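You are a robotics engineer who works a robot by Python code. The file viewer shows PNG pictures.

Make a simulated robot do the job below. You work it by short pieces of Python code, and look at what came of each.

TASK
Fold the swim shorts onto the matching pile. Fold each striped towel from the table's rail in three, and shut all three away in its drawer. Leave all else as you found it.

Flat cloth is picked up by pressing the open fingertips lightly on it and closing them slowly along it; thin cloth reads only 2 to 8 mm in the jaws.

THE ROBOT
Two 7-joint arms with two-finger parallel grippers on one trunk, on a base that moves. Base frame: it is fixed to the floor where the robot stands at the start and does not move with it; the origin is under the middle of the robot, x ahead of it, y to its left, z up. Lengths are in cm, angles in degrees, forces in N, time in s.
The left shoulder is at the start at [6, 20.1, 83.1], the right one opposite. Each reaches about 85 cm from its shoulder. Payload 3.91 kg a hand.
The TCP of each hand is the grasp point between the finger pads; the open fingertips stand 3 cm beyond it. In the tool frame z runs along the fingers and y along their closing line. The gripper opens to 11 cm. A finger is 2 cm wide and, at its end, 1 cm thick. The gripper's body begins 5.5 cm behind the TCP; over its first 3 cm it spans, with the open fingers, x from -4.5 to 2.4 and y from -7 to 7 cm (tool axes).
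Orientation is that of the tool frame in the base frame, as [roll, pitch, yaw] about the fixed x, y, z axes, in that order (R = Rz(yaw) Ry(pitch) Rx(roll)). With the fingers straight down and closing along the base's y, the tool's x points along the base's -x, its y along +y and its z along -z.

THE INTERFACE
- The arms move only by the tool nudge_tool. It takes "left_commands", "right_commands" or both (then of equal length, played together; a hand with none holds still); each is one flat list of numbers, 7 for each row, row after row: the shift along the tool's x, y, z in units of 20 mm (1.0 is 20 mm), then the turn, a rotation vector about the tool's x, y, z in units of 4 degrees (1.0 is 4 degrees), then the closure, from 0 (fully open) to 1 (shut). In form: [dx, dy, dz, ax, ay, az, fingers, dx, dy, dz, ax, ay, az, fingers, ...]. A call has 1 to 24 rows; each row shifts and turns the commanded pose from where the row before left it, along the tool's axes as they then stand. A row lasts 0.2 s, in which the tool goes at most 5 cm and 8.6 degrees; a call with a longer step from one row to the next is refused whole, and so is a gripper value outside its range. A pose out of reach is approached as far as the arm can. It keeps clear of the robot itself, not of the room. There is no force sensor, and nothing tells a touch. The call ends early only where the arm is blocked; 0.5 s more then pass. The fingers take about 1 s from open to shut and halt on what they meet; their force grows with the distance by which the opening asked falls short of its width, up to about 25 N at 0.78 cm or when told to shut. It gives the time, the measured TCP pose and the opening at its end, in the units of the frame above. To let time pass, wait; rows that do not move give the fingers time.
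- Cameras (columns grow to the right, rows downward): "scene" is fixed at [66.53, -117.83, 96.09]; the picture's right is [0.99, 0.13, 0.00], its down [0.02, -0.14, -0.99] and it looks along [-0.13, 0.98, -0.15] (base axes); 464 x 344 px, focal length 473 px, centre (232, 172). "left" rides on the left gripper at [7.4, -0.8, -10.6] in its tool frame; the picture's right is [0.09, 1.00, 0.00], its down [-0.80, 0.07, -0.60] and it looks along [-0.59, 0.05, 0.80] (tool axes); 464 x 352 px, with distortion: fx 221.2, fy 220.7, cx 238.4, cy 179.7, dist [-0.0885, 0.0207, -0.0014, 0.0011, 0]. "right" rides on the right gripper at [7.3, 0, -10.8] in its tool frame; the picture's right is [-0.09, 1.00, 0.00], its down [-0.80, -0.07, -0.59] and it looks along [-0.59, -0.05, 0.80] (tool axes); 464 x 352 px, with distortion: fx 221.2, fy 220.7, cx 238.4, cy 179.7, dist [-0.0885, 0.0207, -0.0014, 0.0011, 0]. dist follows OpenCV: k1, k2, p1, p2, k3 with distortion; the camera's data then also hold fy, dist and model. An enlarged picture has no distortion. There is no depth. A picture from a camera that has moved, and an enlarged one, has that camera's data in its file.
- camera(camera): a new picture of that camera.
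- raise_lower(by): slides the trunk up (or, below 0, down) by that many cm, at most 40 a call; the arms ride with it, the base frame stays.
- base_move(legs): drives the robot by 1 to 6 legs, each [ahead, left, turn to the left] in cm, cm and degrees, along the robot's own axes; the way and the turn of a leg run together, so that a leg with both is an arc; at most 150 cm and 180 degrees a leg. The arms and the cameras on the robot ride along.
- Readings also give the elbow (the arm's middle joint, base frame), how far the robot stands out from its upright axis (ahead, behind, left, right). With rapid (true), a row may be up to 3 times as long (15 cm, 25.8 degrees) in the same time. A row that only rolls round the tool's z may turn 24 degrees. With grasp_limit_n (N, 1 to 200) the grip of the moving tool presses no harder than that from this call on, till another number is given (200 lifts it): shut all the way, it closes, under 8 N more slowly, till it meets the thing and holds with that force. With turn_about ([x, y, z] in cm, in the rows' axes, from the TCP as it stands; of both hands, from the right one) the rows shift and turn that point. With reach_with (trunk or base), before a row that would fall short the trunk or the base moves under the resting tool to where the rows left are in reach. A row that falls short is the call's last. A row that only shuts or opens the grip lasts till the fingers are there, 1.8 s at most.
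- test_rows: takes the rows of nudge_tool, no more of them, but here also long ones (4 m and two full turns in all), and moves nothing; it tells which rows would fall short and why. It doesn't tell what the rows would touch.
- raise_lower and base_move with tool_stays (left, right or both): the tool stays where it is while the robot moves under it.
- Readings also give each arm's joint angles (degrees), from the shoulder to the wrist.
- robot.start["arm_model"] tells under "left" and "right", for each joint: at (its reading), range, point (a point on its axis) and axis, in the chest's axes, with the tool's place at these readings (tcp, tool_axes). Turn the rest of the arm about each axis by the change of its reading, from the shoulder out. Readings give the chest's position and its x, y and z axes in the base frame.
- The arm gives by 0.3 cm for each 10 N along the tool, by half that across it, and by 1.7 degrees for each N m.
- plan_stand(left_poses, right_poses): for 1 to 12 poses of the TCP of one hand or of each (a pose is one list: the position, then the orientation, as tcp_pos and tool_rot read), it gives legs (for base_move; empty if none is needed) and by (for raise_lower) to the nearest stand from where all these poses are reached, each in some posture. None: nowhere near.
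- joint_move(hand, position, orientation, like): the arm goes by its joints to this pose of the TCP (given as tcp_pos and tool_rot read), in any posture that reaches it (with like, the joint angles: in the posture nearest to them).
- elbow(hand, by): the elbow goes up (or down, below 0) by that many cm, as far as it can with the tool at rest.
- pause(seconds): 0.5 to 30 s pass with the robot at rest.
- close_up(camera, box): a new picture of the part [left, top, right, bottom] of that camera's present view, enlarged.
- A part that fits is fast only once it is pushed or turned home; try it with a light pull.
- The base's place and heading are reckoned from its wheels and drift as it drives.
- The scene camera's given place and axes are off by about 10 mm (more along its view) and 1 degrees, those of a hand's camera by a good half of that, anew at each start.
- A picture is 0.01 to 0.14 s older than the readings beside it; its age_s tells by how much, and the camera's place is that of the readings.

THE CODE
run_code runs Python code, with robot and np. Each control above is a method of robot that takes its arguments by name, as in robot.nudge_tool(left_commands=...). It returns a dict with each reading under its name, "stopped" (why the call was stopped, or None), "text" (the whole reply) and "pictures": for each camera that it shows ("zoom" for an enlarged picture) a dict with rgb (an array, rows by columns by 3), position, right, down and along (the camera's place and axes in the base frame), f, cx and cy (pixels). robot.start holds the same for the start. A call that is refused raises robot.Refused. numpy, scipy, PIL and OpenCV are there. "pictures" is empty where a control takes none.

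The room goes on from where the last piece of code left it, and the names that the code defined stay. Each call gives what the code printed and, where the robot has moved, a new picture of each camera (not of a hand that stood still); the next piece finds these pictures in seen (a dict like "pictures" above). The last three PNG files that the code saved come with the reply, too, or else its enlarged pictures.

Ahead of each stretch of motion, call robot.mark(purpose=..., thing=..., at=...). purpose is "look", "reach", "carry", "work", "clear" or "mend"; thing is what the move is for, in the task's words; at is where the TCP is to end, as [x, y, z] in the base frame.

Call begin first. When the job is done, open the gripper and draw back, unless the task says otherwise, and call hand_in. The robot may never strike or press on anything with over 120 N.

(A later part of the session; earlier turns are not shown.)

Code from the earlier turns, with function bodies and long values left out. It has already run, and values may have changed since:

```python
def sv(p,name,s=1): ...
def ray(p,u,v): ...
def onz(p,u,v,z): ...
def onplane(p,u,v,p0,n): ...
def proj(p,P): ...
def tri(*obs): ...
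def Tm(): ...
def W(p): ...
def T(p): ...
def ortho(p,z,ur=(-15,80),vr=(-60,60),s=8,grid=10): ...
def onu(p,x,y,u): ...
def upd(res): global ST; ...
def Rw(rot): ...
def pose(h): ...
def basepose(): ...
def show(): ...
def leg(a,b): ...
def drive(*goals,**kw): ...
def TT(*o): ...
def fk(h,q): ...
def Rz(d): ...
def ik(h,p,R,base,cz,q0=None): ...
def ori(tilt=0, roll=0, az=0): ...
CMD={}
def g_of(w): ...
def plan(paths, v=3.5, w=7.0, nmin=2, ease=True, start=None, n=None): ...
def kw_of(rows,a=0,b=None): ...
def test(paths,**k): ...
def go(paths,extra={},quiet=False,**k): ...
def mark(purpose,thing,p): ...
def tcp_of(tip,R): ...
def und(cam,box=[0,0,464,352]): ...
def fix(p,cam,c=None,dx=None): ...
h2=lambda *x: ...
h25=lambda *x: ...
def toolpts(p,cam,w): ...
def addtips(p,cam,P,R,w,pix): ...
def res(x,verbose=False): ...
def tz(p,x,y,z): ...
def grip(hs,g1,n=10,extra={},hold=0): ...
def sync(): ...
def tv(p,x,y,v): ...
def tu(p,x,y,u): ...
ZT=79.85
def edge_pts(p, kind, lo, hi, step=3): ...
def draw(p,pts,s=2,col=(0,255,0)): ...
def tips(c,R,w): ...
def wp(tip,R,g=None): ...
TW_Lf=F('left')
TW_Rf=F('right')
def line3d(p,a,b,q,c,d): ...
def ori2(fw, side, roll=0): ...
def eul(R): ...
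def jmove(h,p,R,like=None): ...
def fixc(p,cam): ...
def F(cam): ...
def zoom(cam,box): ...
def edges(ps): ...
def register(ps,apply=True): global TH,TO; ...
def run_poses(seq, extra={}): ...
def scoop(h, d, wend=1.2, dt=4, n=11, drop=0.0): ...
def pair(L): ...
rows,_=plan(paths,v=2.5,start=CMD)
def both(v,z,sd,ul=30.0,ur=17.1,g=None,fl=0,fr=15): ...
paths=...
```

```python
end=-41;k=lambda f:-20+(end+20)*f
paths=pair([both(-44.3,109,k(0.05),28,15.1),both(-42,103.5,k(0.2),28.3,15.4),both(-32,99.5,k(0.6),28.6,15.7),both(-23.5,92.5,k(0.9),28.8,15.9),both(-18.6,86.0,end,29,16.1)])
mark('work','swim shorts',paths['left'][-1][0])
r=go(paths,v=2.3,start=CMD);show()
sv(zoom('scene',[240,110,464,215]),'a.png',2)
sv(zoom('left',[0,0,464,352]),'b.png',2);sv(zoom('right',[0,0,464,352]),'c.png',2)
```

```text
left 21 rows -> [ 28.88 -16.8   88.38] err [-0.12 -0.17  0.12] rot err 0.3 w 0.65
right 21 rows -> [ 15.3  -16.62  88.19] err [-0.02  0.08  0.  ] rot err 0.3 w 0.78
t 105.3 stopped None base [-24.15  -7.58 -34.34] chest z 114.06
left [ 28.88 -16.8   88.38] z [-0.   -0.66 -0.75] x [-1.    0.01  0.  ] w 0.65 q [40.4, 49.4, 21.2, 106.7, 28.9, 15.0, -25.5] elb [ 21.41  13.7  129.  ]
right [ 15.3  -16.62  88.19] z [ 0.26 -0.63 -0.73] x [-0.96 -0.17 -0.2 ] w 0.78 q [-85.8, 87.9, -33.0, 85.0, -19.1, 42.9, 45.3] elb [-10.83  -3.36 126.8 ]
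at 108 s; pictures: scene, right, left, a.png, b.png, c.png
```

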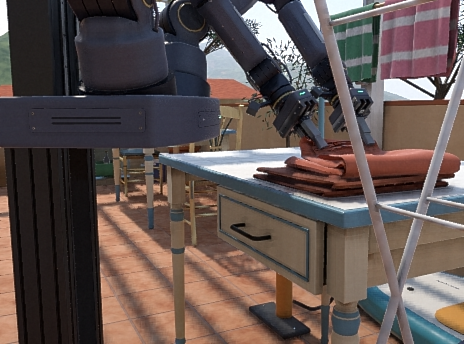

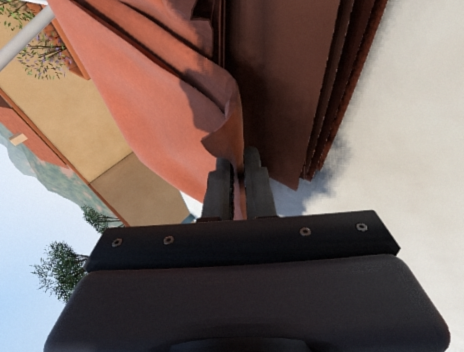

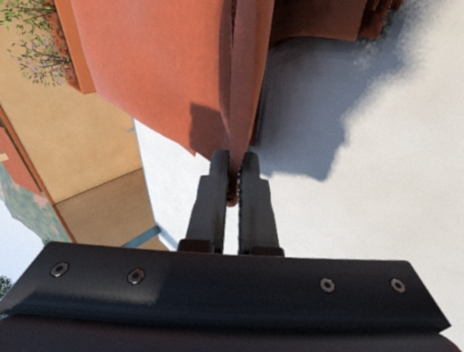

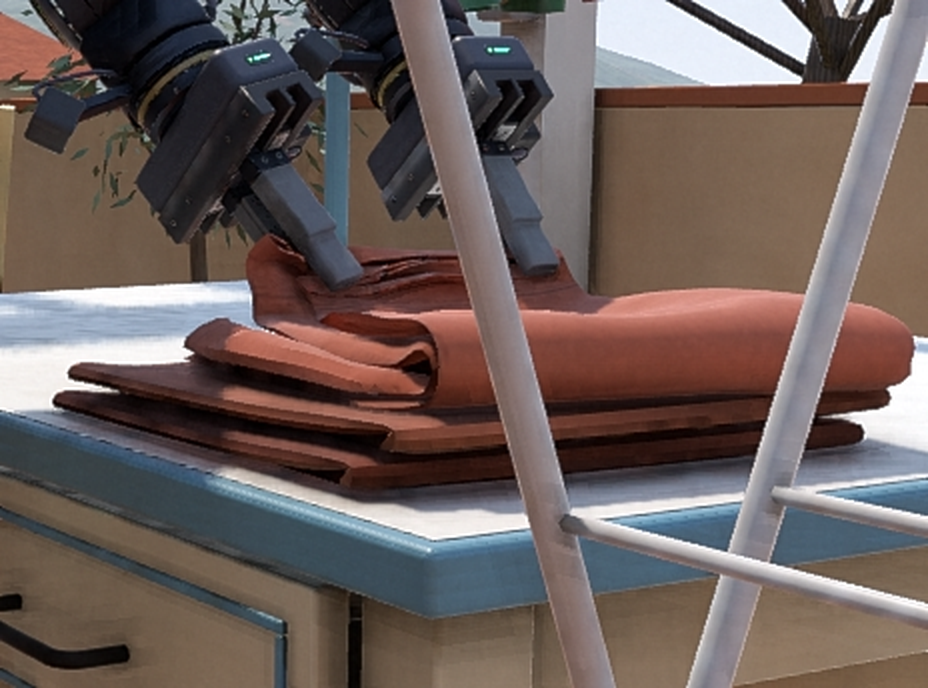

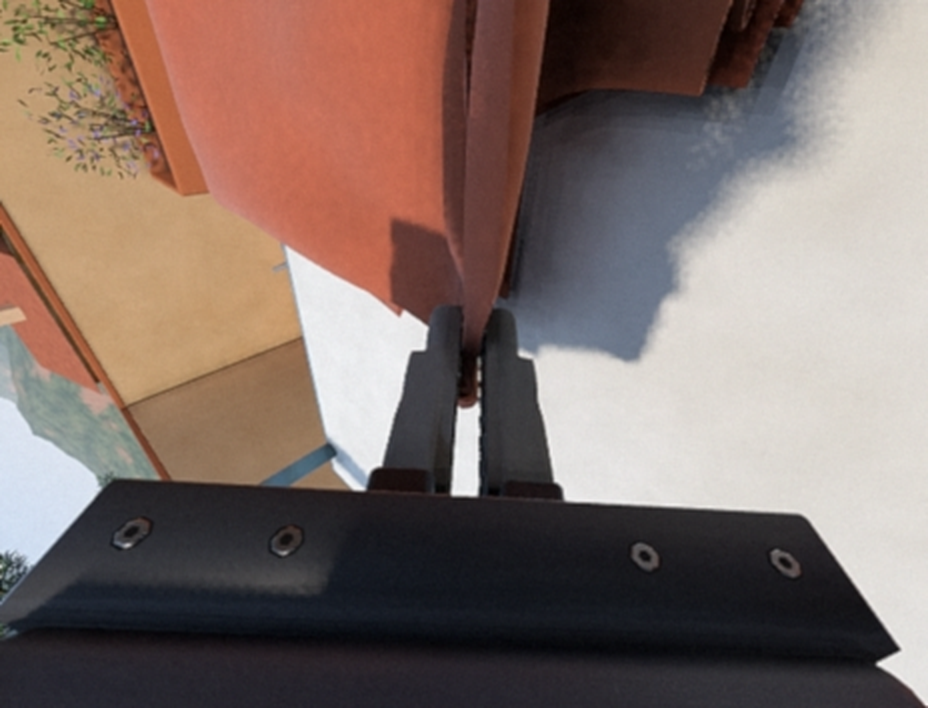

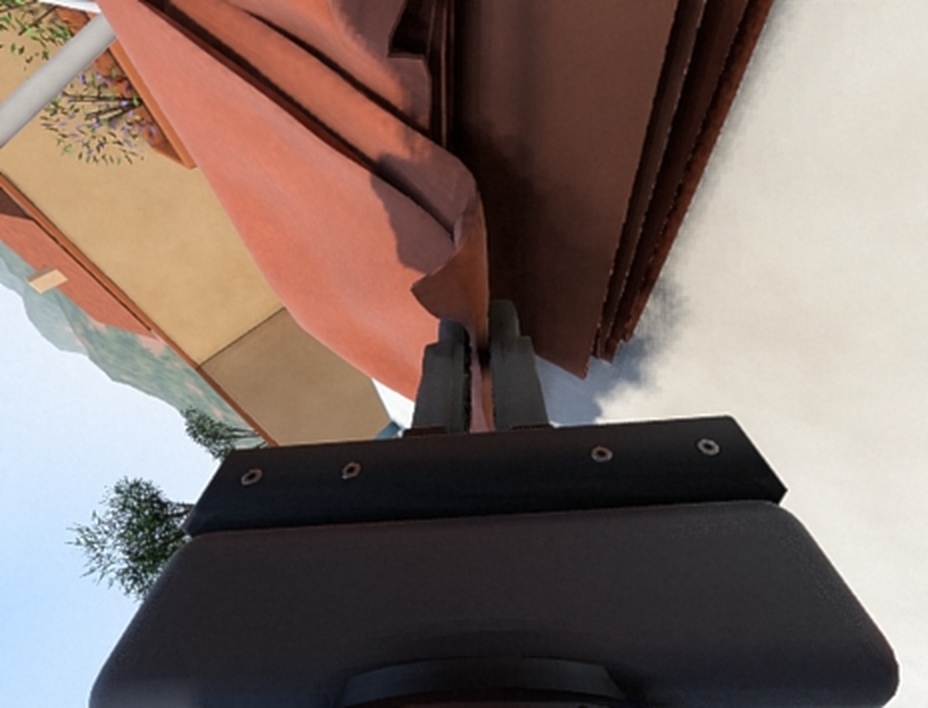

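```python
mark('clear','swim shorts',[22,-8,106])
r=grip(['left','right'],g_of(4.0),n=4)
paths={'left':[wp([29,-14,88.5],ori2(0,-38)),wp([29,-10,96],ori2(0,-20)),wp([27,0,104],ori2(5,0))],
       'right':[wp([15.8,-14,88.5],ori2(15,-38)),wp([13,-13,96],ori2(12,-20)),wp([9,-22,104],ori2(5,0))]}
test(paths,v=[1.8,3,4],start=CMD)
```

```text
left [ 28.98 -16.79  88.47] w 4.05 t 114.7 None
right [ 15.24 -16.62  88.22] w 3.97 t 114.7 None
every row is in reach
at 115 s; pictures: scene, right, left
```

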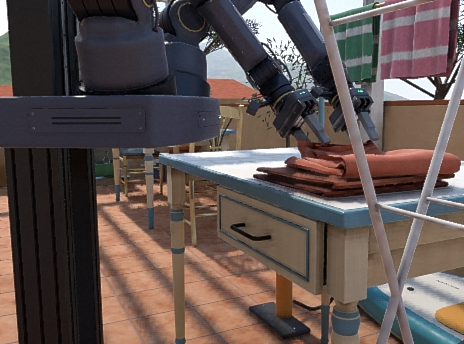

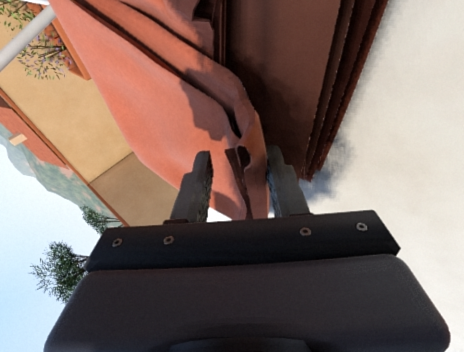

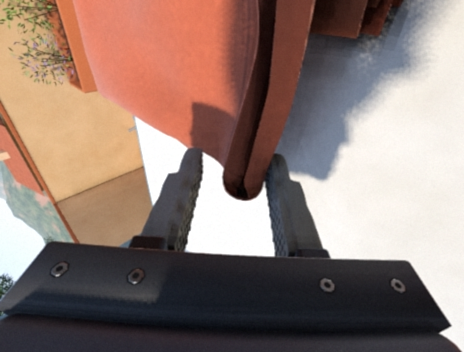

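```python
show()
mark('clear','swim shorts',paths['left'][-1][0])
r=go(paths,v=[1.8,3,4],start=CMD);show()
sv(zoom('scene',[240,120,464,215]),'a.png',2)
zr=zoom('right',[60,0,400,250]);sv(zr,'b.png',2)
sv(ortho(zr,84,ur=(-5,42),vr=(-52,0),s=14,grid=5),'c.png')
```

```text
t 114.7 stopped None base [-24.15  -7.58 -34.34] chest z 114.05
left [ 28.98 -16.79  88.47] z [-0.   -0.66 -0.75] x [-1.  0. -0.] w 4.05 q [40.7, 49.4, 21.6, 106.7, 29.0, 15.0, -25.6] elb [ 21.38  13.84 129.  ]
right [ 15.24 -16.62  88.22] z [ 0.26 -0.63 -0.73] x [-0.97 -0.17 -0.19] w 3.97 q [-85.8, 87.7, -32.9, 85.1, -19.1, 43.0, 45.0] elb [-10.74  -3.4  126.9 ]
left 11 rows -> [ 26.7   -0.24 107.09] err [-0.04 -0.24  0.1 ] rot err 0.2 w 4.05
right 11 rows -> [  8.63 -21.98 107.05] err [-0.11  0.02  0.06] rot err 0.1 w 3.97
t 117.9 stopped None base [-24.14  -7.58 -34.34] chest z 113.96
left [ 26.7   -0.24 107.09] z [ 0.09  0.   -1.  ] x [-1.   -0.   -0.09] w 4.05 q [-7.2, 8.0, -24.0, 113.7, -23.0, 50.2, 30.8] elb [  2.28  11.95 145.6 ]
right [  8.63 -21.98 107.05] z [ 0.09  0.   -1.  ] x [-1.   -0.   -0.09] w 3.97 q [-54.1, 35.4, -10.2, 104.6, -11.9, 50.5, 18.7] elb [-17.84 -29.76 145.3 ]
at 118 s; pictures: scene, right, left, a.png, b.png, c.png
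```

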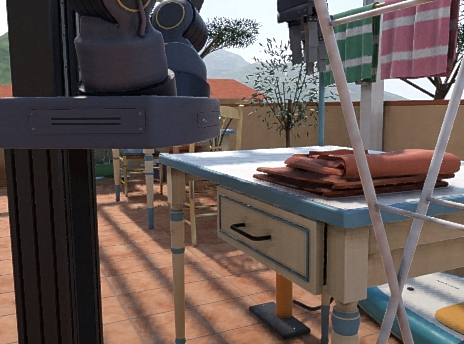

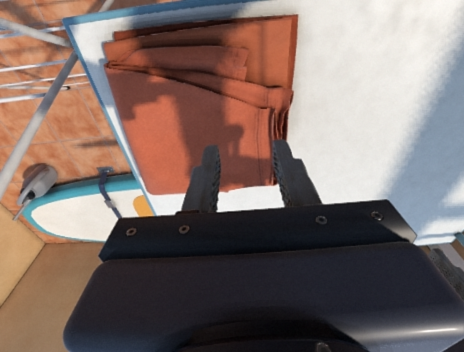

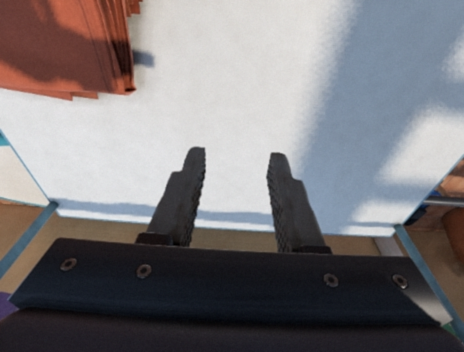

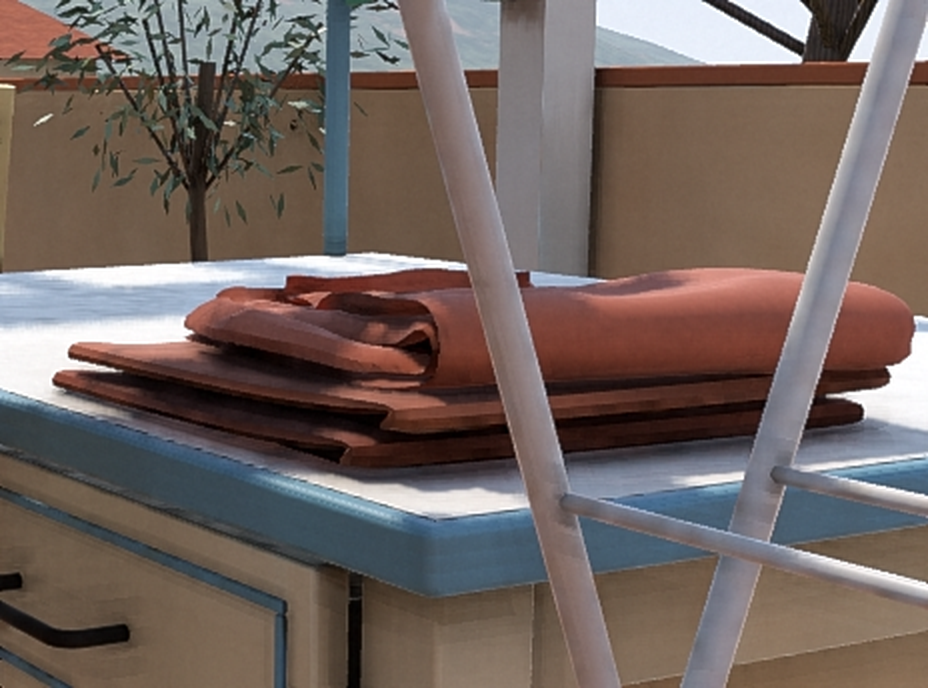

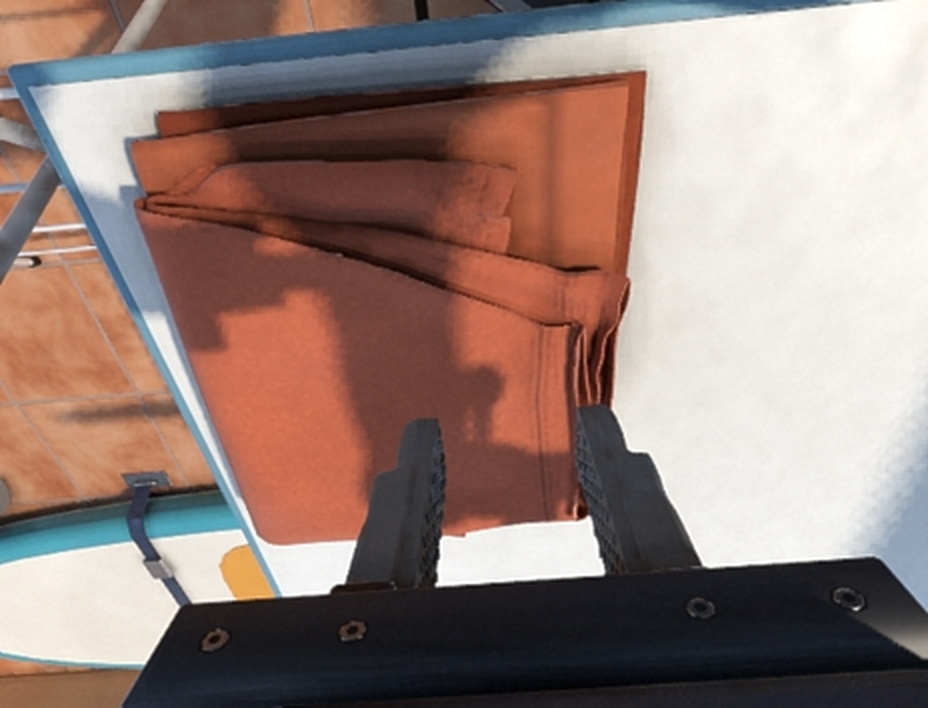

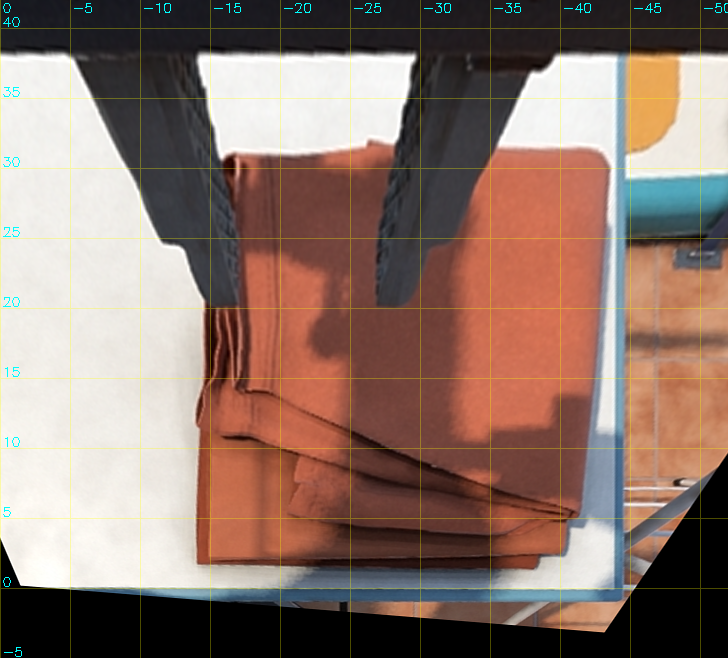

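```python
sv(zoom('left',[0,0,200,150]),'a.png',2)
sv(TW_Rf,'b.png',2)
S=zoom('scene',[400,0,464,100]);sv(S,'c.png',2)
ZC=fixc(dict(robot.close_up(camera='scene',box=[400,0,464,100])['pictures']['zoom']),'scene')
for nm,(x,y) in dict(pink_fr=(209,39),pink_fl=(219,165),pink_top_r=(77,50),pink_top_l=(124,164),purple_l=(56,10),green_top_r=(133,178)).items(): print(nm,tu(TW_Rf,x,y,63))
for nm,(x,y) in dict(green_fl=(213,66),green_top_l=(367,79),green_top_r=(325,197)).items(): print(nm,tu(TW_Lf,x,y,63))
print('posts',tz(F('left'),52,204,ZT),tz(F('left'),400,226,ZT))
for b in([-11,-4,-25],[-10,-6,-22],[-12,-8,-18]):
    print(b)
    for h,v,ro,q in(('left',-17,-90,[10,60,0,70,-20,-60,-95]),('right',-36,90,[-20,80,-30,70,20,-60,-70])):
        for u,z,t in((45,106,100),(57,103,115),(64.5,103.5,130),(64,106,130)):
            R=ori(t,ro);q,e,P=ik(h,tcp_of([u,v,z],R),R,b,114,q);print('  ',h,u,z,q.round(0),round(e,2),'elb',P[3].round(0),'wr',P[5].round(0))
```

```text
pink_fr [ 63.   -11.74 102.23]
pink_fl [ 63.    13.   103.64]
pink_top_r [ 63.   -12.6  127.79]
pink_top_l [ 63.    12.57 127.66]
purple_l [ 63.   -18.94 128.75]
green_top_r [ 63.    16.8  126.79]
green_fl [ 63.    41.01 103.01]
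green_top_l [ 63.    40.59 127.4 ]
green_top_r [ 63.    15.   128.58]
posts [ 63.13 -47.12  79.85] [63.82 47.32 79.85]
[-11, -4, -25]
   left 45 106 [ -13.   67.   12.  112.   34. -113. -119.] 0.0 elb [ 30.  -3. 129.] wr [ 22. -17. 102.]
   left 57 103 [  -7.   80.   -2.   84.   20. -106. -116.] 0.0 elb [ 32.  -4. 121.] wr [ 36. -17.  93.]
   left 64.5 103.5 [  -2.   92.   -9.   53.   13. -100. -115.] 0.0 elb [ 33.  -4. 113.] wr [ 46. -17.  88.]
   left 64 106 [  -4.   88.   -9.   58.   14. -101. -115.] 0.0 elb [ 33.  -4. 116.] wr [ 46. -17.  91.]
   right 45 106 [-32.  70. -40. 105.  -8. -87. -70.] 0.0 elb [ 15. -25. 130.] wr [ 22. -36. 102.]
   right 57 103 [-22.  90. -34.  64.   1. -82. -74.] 0.0 elb [ 19. -27. 118.] wr [ 36. -36.  93.]
   right 64.5 103.5 [ -7. 114. -33.   4.   3. -64. -79.] 1.59 elb [ 17. -30. 102.] wr [ 45. -36.  89.]
   right 64 106 [ -7. 113. -33.   4.   3. -63. -79.] 0.41 elb [ 17. -30. 103.] wr [ 46. -36.  91.]
[-10, -6, -22]
   left 45 106 [ -16.   67.   10.  114.   35. -113. -117.] 0.0 elb [ 29.  -4. 129.] wr [ 22. -17. 102.]
   left 57 103 [ -10.   80.   -4.   86.   21. -106. -114.] 0.0 elb [ 32.  -5. 122.] wr [ 36. -17.  93.]
   left 64.5 103.5 [  -5.   92.  -11.   56.   15. -101. -113.] 0.0 elb [ 33.  -5. 114.] wr [ 46. -17.  88.]
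   left 64 106 [  -7.   88.  -10.   61.   15. -102. -113.] 0.0 elb [ 33.  -5. 117.] wr [ 46. -17.  91.]
   right 45 106 [-33.  70. -41. 110.  -5. -91. -71.] 0.0 elb [ 17. -26. 131.] wr [ 22. -36. 102.]
   right 57 103 [-22.  88. -34.  71.   3. -86. -74.] 0.0 elb [ 21. -28. 119.] wr [ 36. -36.  93.]
   right 64.5 103.5 [ -8. 111. -33.  13.   5. -71. -80.] 0.01 elb [ 20. -31. 104.] wr [ 46. -36.  88.]
   right 64 106 [-12. 104. -33.  27.   5. -76. -79.] 0.0 elb [ 21. -30. 109.] wr [ 46. -36.  91.]
[-12, -8, -18]
   left 45 106 [ -12.   68.   14.  112.   27. -111. -122.] 0.0 elb [ 28.  -2. 128.] wr [ 22. -17. 102.]
   left 57 103 [  -7.   81.    1.   82.   13. -103. -118.] 0.0 elb [ 31.  -3. 120.] wr [ 36. -17.  93.]
   left 64.5 103.5 [  -4.   95.   -5.   48.    7.  -96. -115.] 0.0 elb [ 31.  -4. 112.] wr [ 46. -17.  88.]
   left 64 106 [  -5.   90.   -5.   54.    7.  -97. -116.] 0.0 elb [ 31.  -4. 115.] wr [ 46. -17.  91.]
   right 45 106 [-32.  70. -41. 110.  -2. -90. -71.] 0.0 elb [ 16. -26. 131.] wr [ 22. -36. 102.]
   right 57 103 [-21.  88. -35.  70.   6. -85. -75.] 0.0 elb [ 21. -28. 119.] wr [ 36. -36.  93.]
   right 64.5 103.5 [ -5. 112. -34.   9.   7. -68. -82.] 0.02 elb [ 19. -32. 103.] wr [ 46. -36.  88.]
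   right 64 106 [-10. 104. -34.  25.   8. -75. -81.] 0.0 elb [ 21. -31. 108.] wr [ 46. -36.  91.]
at 118 s; pictures: a.png, b.png, c.png
```

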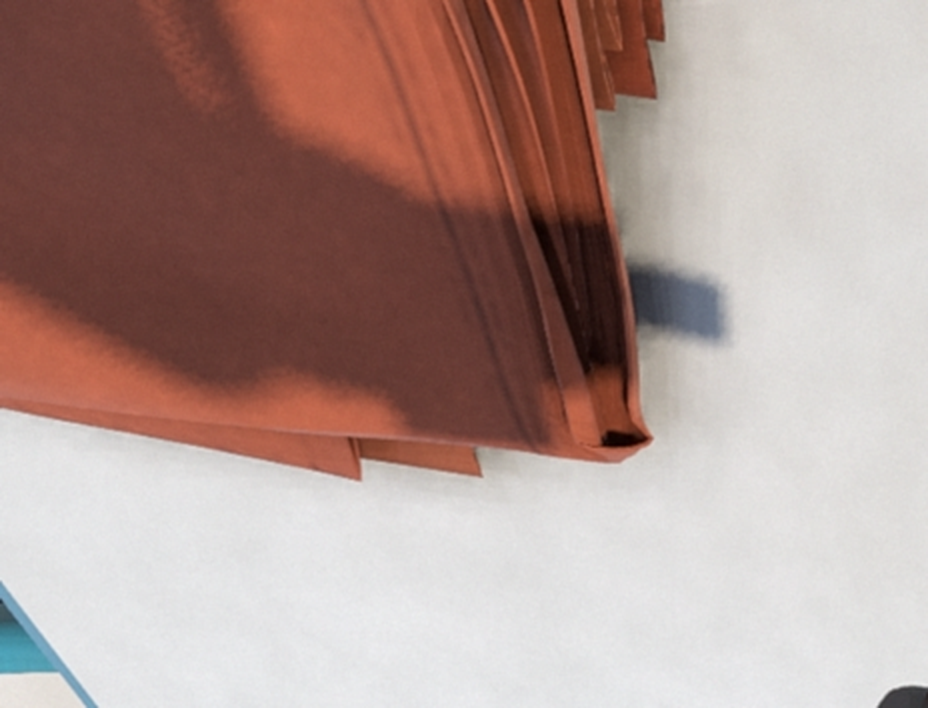

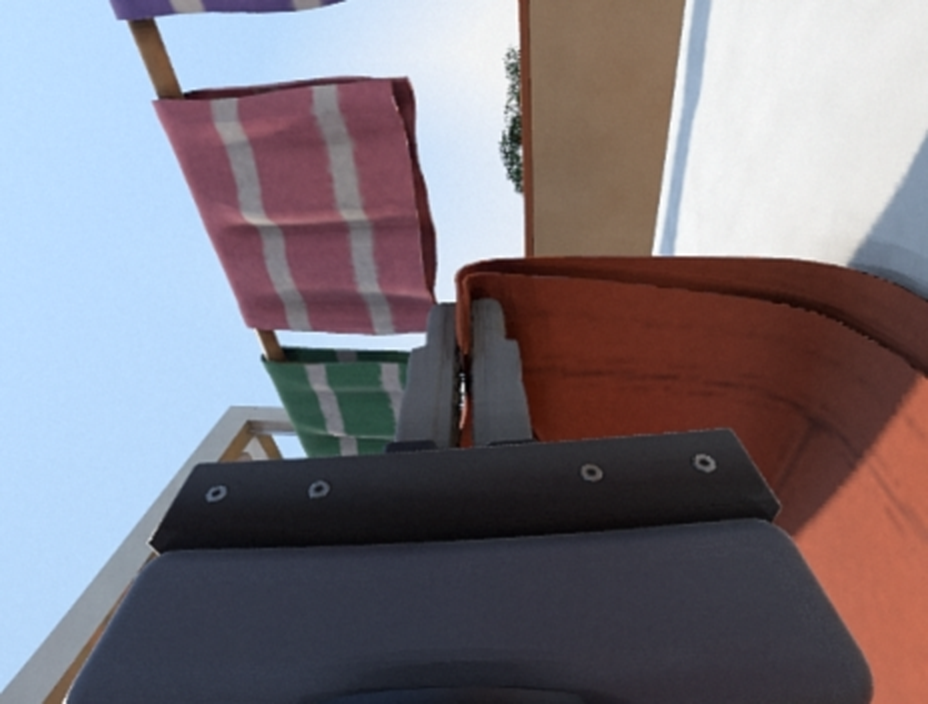

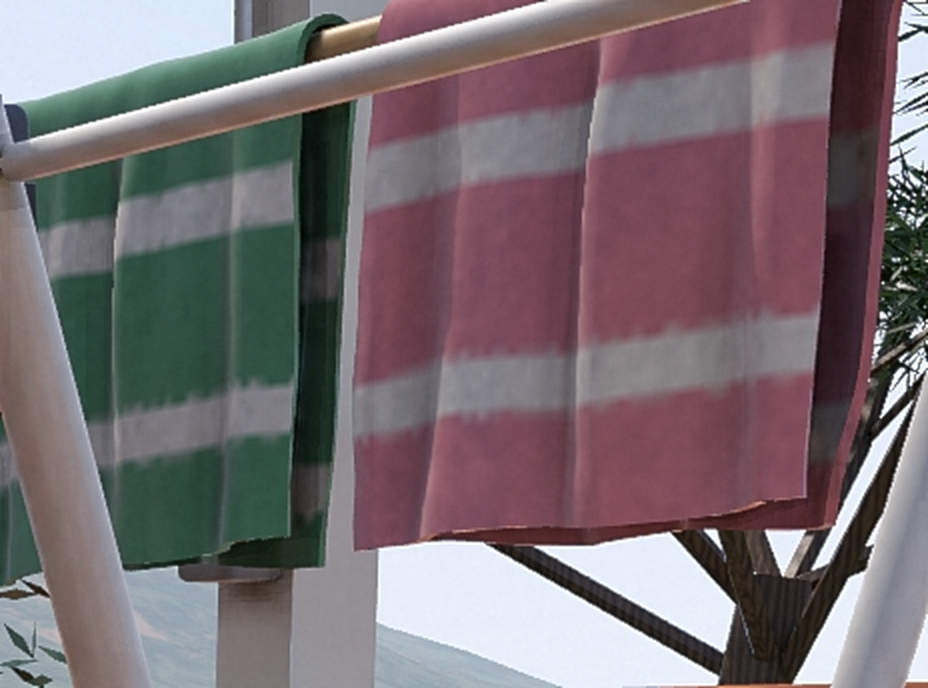

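```python
mark('reach','purple striped towel',[38,12,107])
r=drive([-9.5,-8.5,-18]);show();sync()
register([F('left'),F('right')],apply=False)
sv(zoom('scene',[180,90,464,215]),'a.png',2)
paths={'left':[wp([44,0,104],ori(40,-45),0.65),wp([50,-18,106],ori(88,-90),g_of(3.5))],
       'right':[wp([38,-27,104],ori(40,45),0.65),wp([50,-37,106],ori(88,90),g_of(3.5))]}
test(paths,start=CMD)
```

```text
legs [[13.6, 5.65, 16.34]]
t 119.6 stopped None base [ -9.55  -8.38 -17.74] chest z 113.96
left [ 37.04  12.87 107.09] z [ 0.08  0.02 -1.  ] x [-0.96 -0.28 -0.09] w 4.05 q [-7.2, 8.1, -24.0, 113.6, -22.9, 50.3, 30.7] elb [ 10.13  17.68 145.6 ]
right [ 25.78 -13.03 107.  ] z [ 0.08  0.02 -1.  ] x [-0.96 -0.28 -0.09] w 3.97 q [-54.2, 35.5, -10.2, 104.5, -12.0, 50.5, 18.8] elb [  2.48 -27.84 145.3 ]
left 3 range 28.0 54.0 slope -0.34 mean 46.90 rms 0.00
right 4 range 38.0 44.0 slope -10.46 mean -46.86 rms 0.31
shift [ 0.    0.23 -0.1 ]
every row is in reach
at 120 s; pictures: scene, right, left, a.png
```

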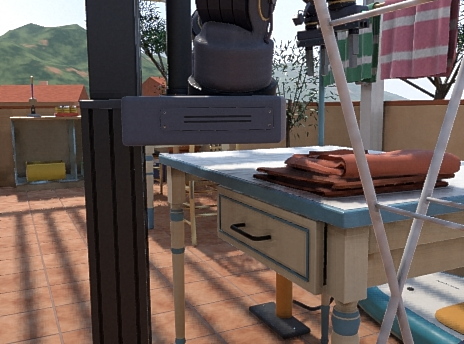

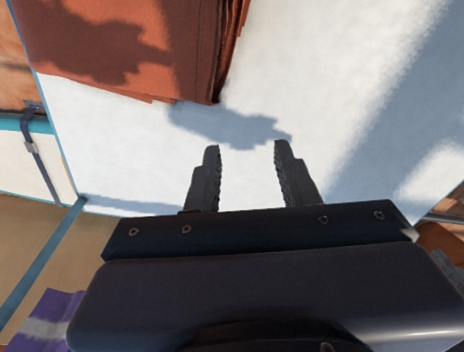

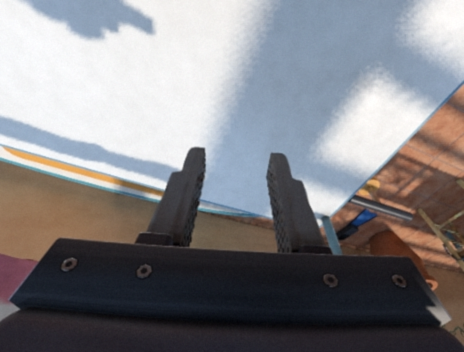

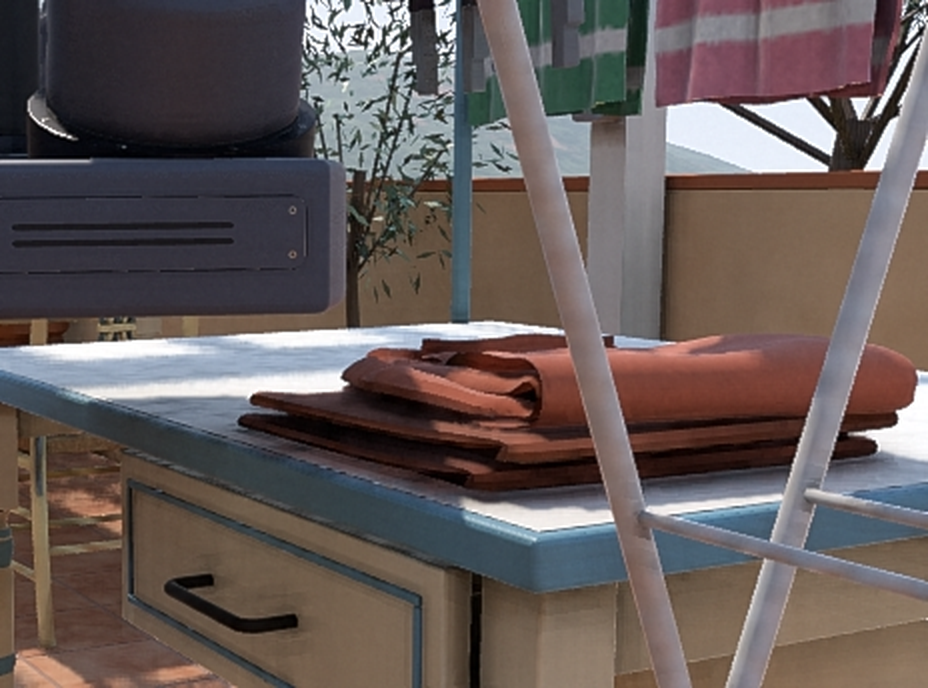

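```python
mark('reach','purple striped towel',paths['left'][-1][0])
r=go(paths,start=CMD);show()
PL=zoom('left',[100,0,464,260]);PR=zoom('right',[0,0,364,260]);sv(PL,'a.png',2);sv(PR,'b.png',2)
```

```text
left 21 rows -> [ 46.98 -18.04 106.09] err [-0.02 -0.04 -0.01] rot err 0.2 w 3.54
right 21 rows -> [ 46.89 -37.04 106.09] err [-0.12 -0.04 -0.01] rot err 0.3 w 3.59
t 126.1 stopped None base [ -9.57  -8.38 -17.74] chest z 113.98
left [ 46.98 -18.04 106.09] z [ 1.    0.   -0.03] x [-0.  1.  0.] w 3.54 q [-23.0, 58.2, 2.6, 111.5, -138.4, 88.1, 62.3] elb [ 26.04  -3.61 134.6 ]
right [ 46.89 -37.04 106.09] z [ 1.   -0.   -0.04] x [-0. -1.  0.] w 3.59 q [-53.4, 92.9, -76.6, 109.3, 2.5, -71.9, -29.0] elb [ 17.08 -11.   121.7 ]
at 126 s; pictures: scene, right, left, a.png, b.png
```

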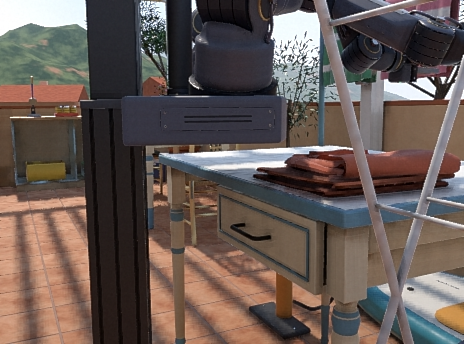

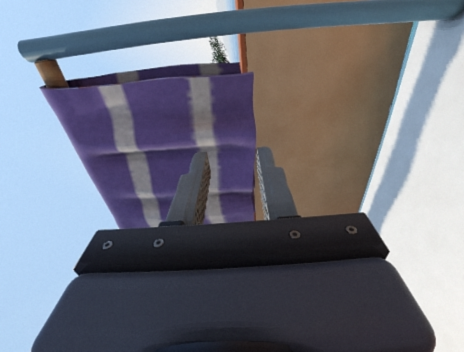

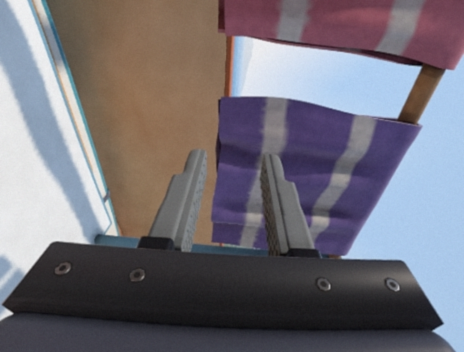

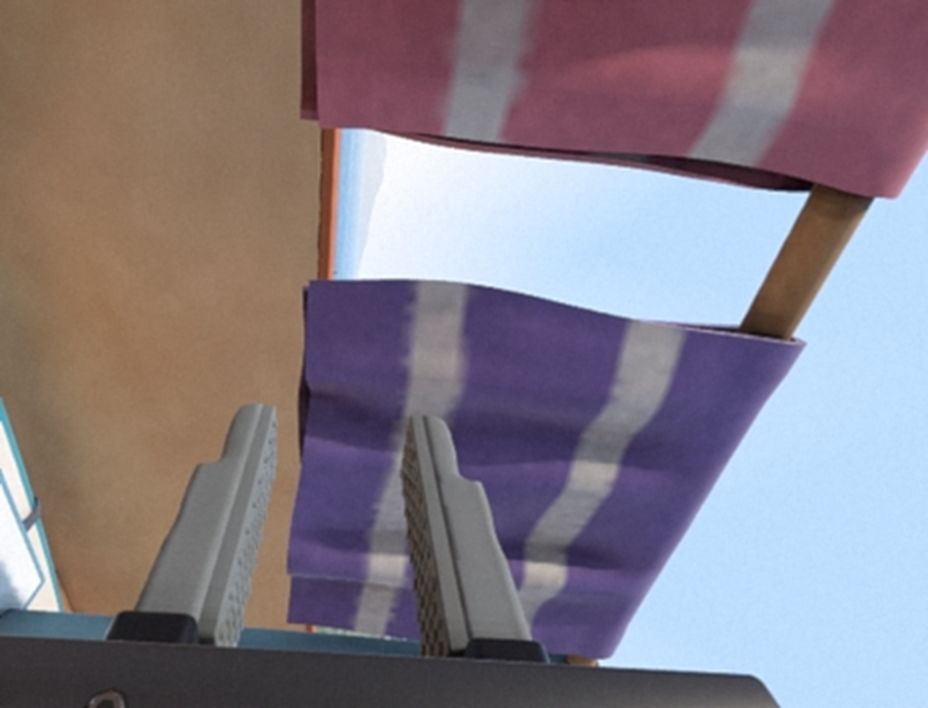

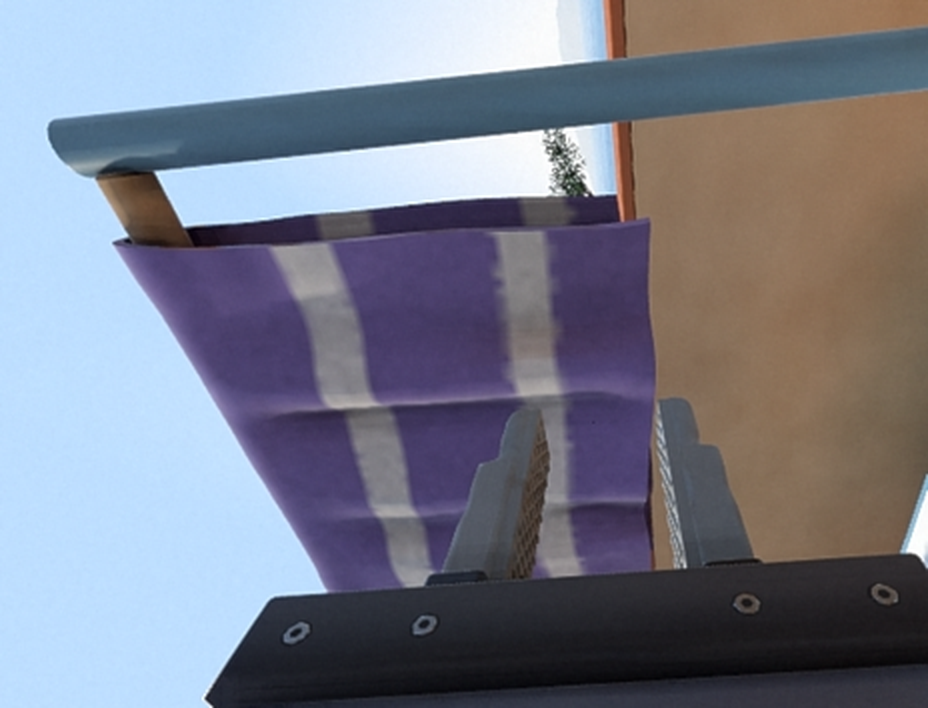

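```python
print('front right corner',TT((PL,288/2,623/2),(PR,650/2,219/2)),'top right',TT((PL,610/2,657/2),(PR,113/2,242/2)))
print([tu(PL,x/2,y/2,62.5) for x,y in((310,281),(804,342))])
paths={'left':[wp([57.5,-21.5,103],ori(120,-90))],'right':[wp([57.5,-40.5,103],ori(120,90))]}
test(paths,start=CMD)
mark('reach','purple striped towel',paths['left'][-1][0])
r=go(paths,v=2.5,w=5.5,start=CMD);show()
PL2=zoom('left',[120,20,400,232]);PR2=zoom('right',[70,20,350,232]);sv(PL2,'a.png',2);sv(PR2,'b.png',2)
sv(zoom('scene',[300,60,464,200]),'c.png',2)
```

```text
front right corner (array([ 61.14, -41.2 , 102.94]), [0.04, 0.04]) top right (array([ 61.27, -42.4 , 126.7 ]), [0.02, 0.02])
[array([ 62.5 , -17.52, 103.81]), array([ 62.5 , -18.44, 127.63])]
every row is in reach
left 7 rows -> [ 54.85 -21.46 101.5 ] err [-0.05  0.04  0.  ] rot err 0.2 w 3.54
right 7 rows -> [ 54.85 -40.49 101.51] err [-0.05  0.01  0.01] rot err 0.2 w 3.59
t 128.6 stopped None base [ -9.57  -8.38 -17.74] chest z 113.94
left [ 54.85 -21.46 101.5 ] z [ 0.87 -0.    0.5 ] x [0. 1. 0.] w 3.54 q [-24.3, 87.8, -17.2, 76.4, -146.0, 101.9, 73.5] elb [ 27.74 -12.64 119.9 ]
right [ 54.85 -40.49 101.51] z [0.87 0.   0.5 ] x [ 0. -1. -0.] w 3.59 q [-29.7, 105.4, -67.6, 70.3, 35.6, -85.2, -51.0] elb [ 22.42 -20.88 111.1 ]
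at 129 s; pictures: scene, right, left, a.png, b.png, c.png
```

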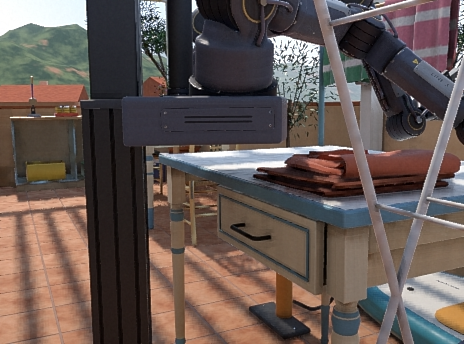

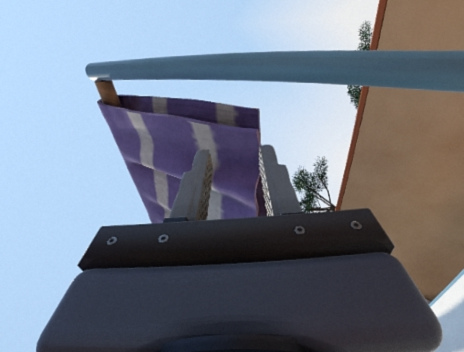

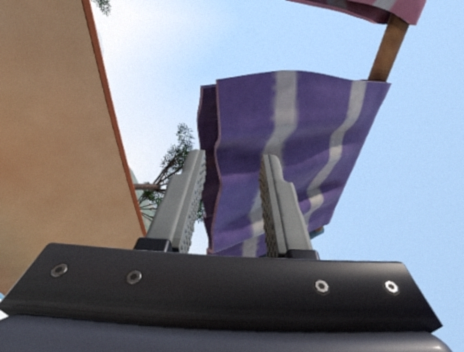

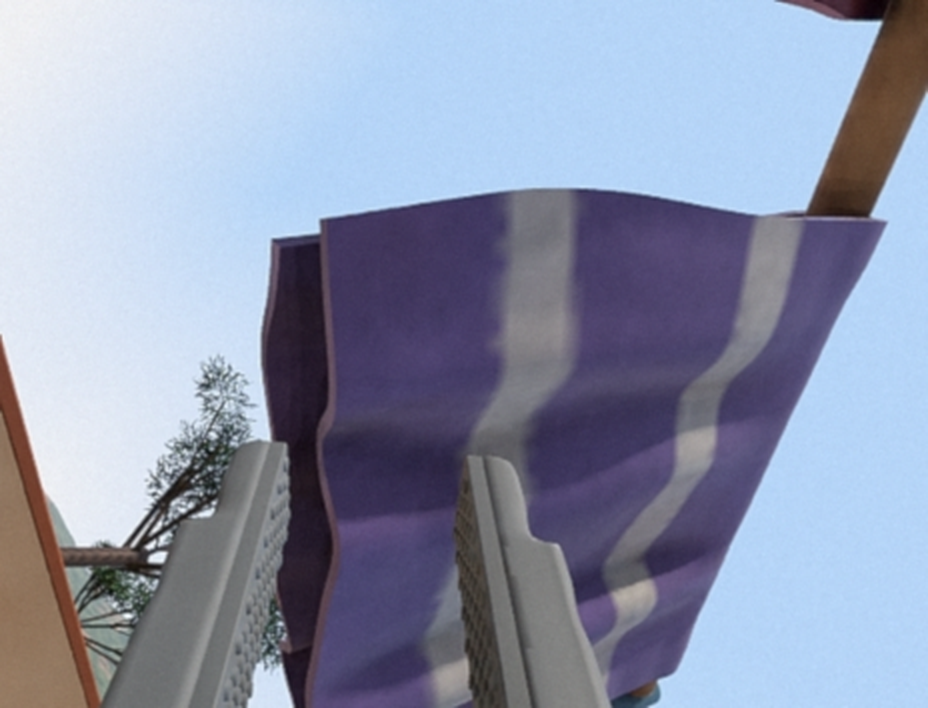

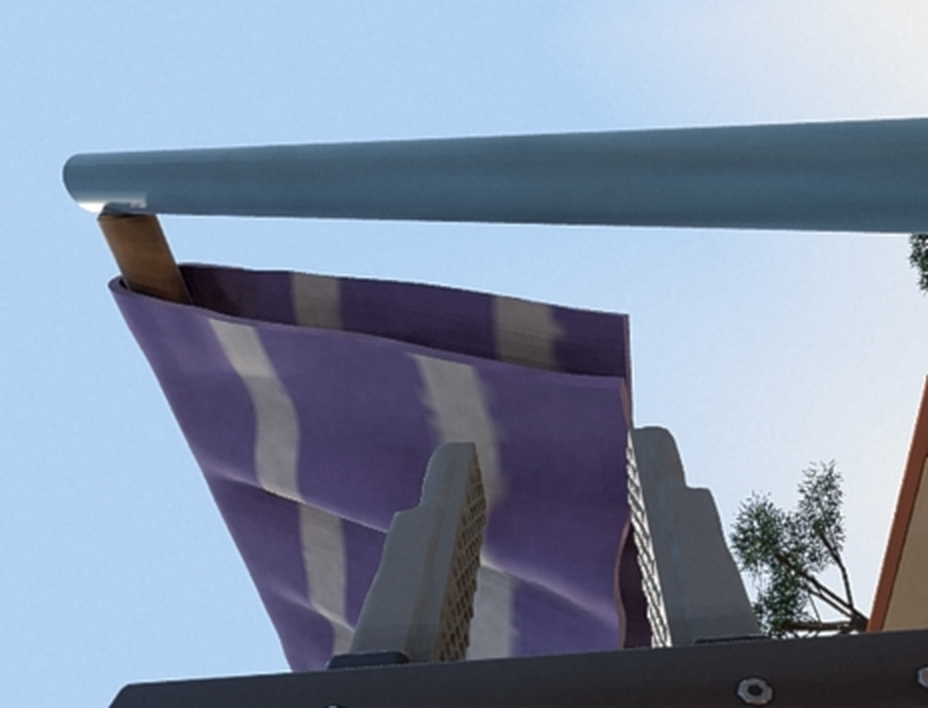

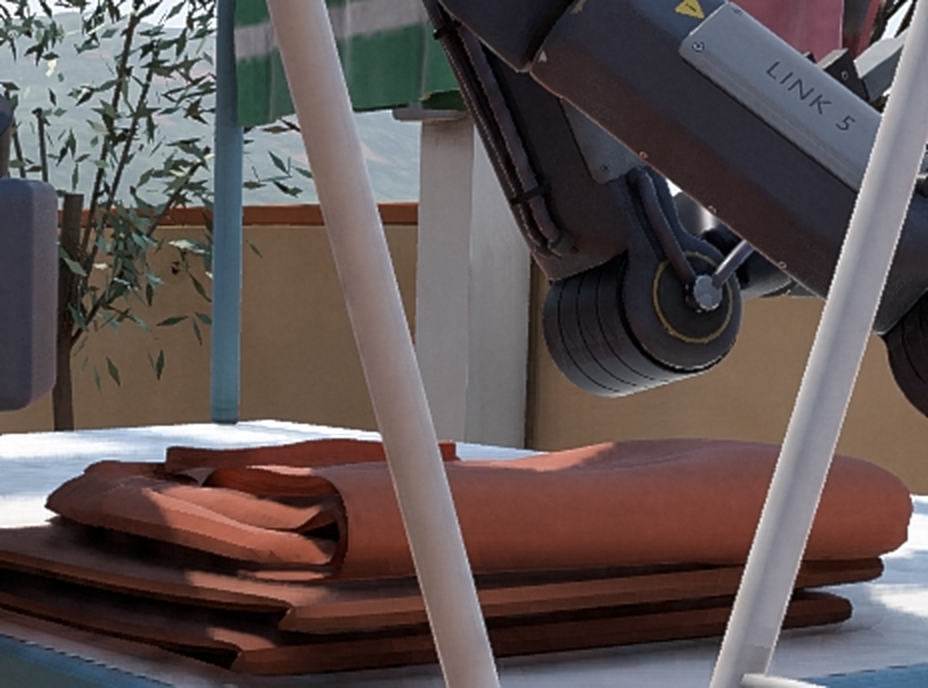

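```python
print('FL',TT((PL,310/2,281/2),(PL2,321/2,219/2)))
print('BL',TT((PL,304/2,288/2),(PL2,272/2,239/2)))
print('FR',TT((PL,288/2,623/2),(PR,650/2,219/2),(PR2,624/2,378/2)),TT((PR,650/2,219/2),(PR2,624/2,378/2)))
print('BR',TT((PR,617/2,195/2),(PR2,629/2,314/2)))
print('topL',TT((PL,804/2,342/2),(PL2,887/2,221/2)),'topR',TT((PR,113/2,242/2),(PR2,108/2,283/2)))
sv(zoom('left',[170,60,250,260]),'a.png',2);sv(zoom('right',[215,90,295,230]),'b.png',2)
```

```text
FL (array([ 62.01, -17.34, 103.86]), [0.04, 0.04])
BL (array([ 63.8 , -18.2 , 103.39]), [0.06, 0.06])
FR (array([ 61.25, -41.29, 102.92]), [0.05, 0.11, 0.09]) (array([ 61.48, -41.21, 102.97]), [0.07, 0.07])
BR (array([ 64.59, -41.88, 104.23]), [0.04, 0.04])
topL (array([ 61.48, -18.18, 126.77]), [0.08, 0.08]) topR (array([ 61.63, -42.32, 126.96]), [0.04, 0.04])
at 129 s; pictures: a.png, b.png
```

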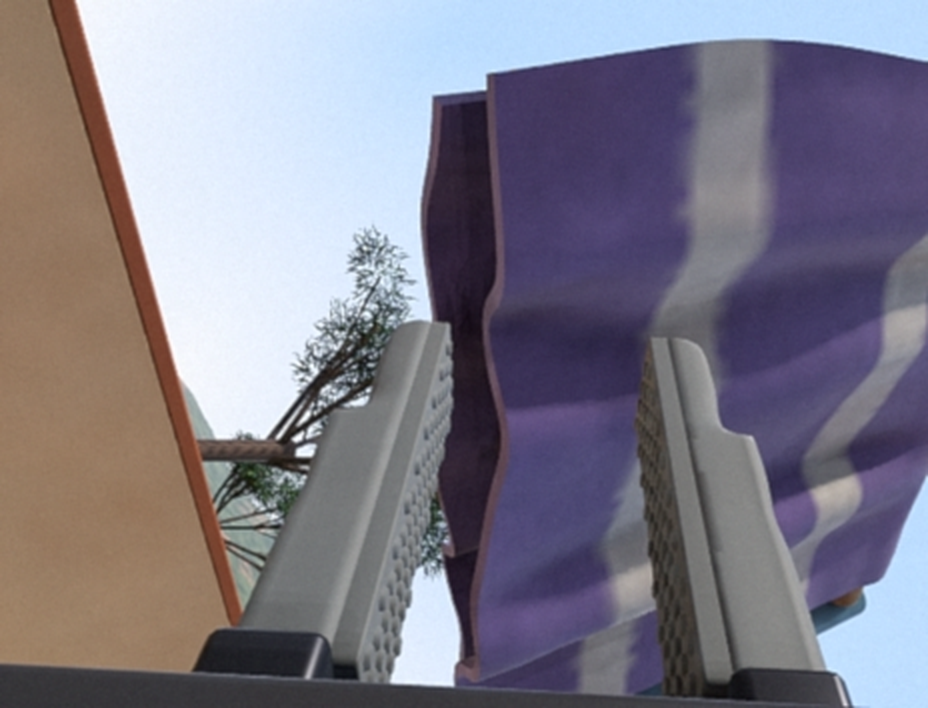

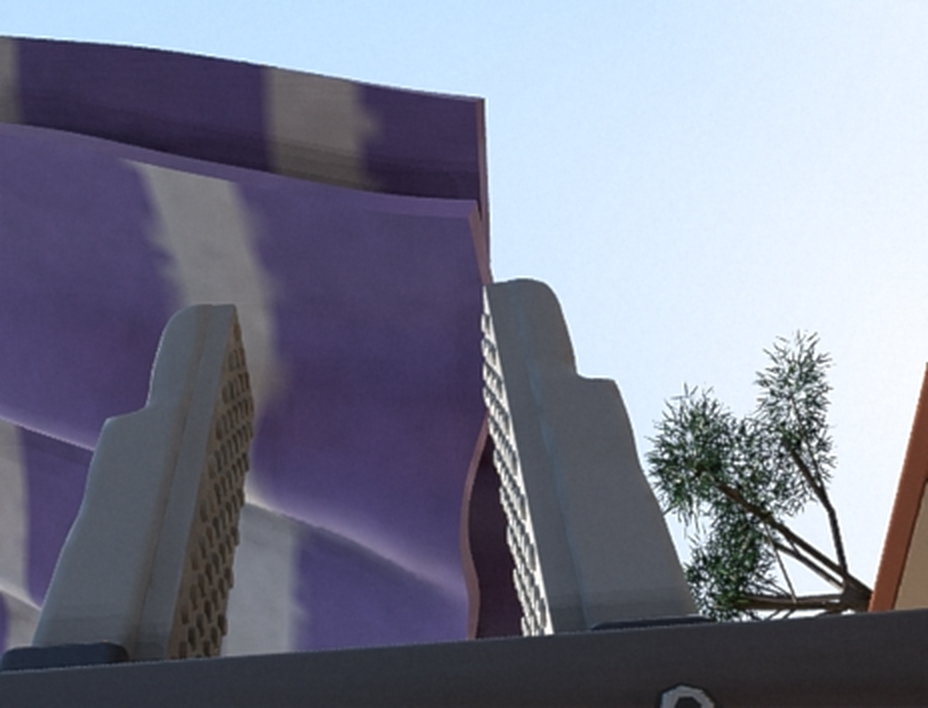

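```python
print('front L',[tz(PL2,x/2,y/2,103.8) for x,y in((323,260),(326,310),(329,370),(319,435))])
print('back L',[tz(PL2,x/2,y/2,103.45) for x,y in((268,280),(262,330),(264,380))])
print('front R',[tz(PR2,x/2,y/2,103.0) for x,y in((628,405),(633,430))])
def lowtip(p,t,ro,w,g=None):
    R=ori(t,ro);y=R[:,1]*np.sign(R[:,1]@[-0.5,0,1]) # from the lower to the upper finger
    return wp(np.array(p,float)+y*w/2,R,g)
vl,vr=-19.5,-39.2
paths={'left':[lowtip([61,vl,101.8],126,-90,3.5),lowtip([63.0,vl,102.7],129,-90,3.5),lowtip([63.15,vl,106.4],130,-90,3.5)],
       'right':[lowtip([61,vr,101.2],126,90,3.5),lowtip([62.8,vr,101.9],129,90,3.5),lowtip([62.9,vr,105.7],130,90,3.5)]}
test(paths,v=1.2,start=CMD)
mark('reach','purple striped towel',paths['left'][-1][0])
r=go(paths,v=[1.6,1.0,1.0],w=4,start=CMD);show()
sv(zoom('left',[130,40,350,210]),'a.png',2);sv(zoom('right',[120,40,340,210]),'b.png',2)
```

```text
front L [array([ 61.77, -18.12, 103.8 ]), array([ 61.57, -19.2 , 103.8 ]), array([ 61.35, -20.61, 103.8 ]), array([ 61.88, -22.69, 103.8 ])]
back L [array([ 64.35, -19.29, 103.45]), array([ 64.95, -20.85, 103.45]), array([ 64.95, -22.36, 103.45])]
front R [array([ 61.69, -40.36, 103.  ]), array([ 61.99, -39.42, 103.  ])]
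every row is in reach
left 9 rows -> [ 59.73 -19.52 105.83] err [-0.   -0.02  0.02] rot err 0.4 w 3.54
right 9 rows -> [ 59.43 -39.2  105.16] err [-0.05 -0.    0.05] rot err 0.2 w 3.48
t 131.0 stopped None base [ -9.57  -8.38 -17.74] chest z 114.09
left [ 59.73 -19.52 105.83] z [ 0.76 -0.    0.65] x [-0.    1.    0.01] w 3.54 q [-27.5, 92.6, -36.9, 66.0, -135.7, 95.4, 81.5] elb [ 26.17 -14.84 118.  ]
right [ 59.43 -39.2  105.16] z [0.77 0.   0.64] x [ 0. -1.  0.] w 3.48 q [-24.1, 105.5, -67.9, 51.3, 39.7, -82.5, -60.4] elb [ 22.96 -23.87 110.2 ]
at 132 s; pictures: scene, right, left, a.png, b.png
```

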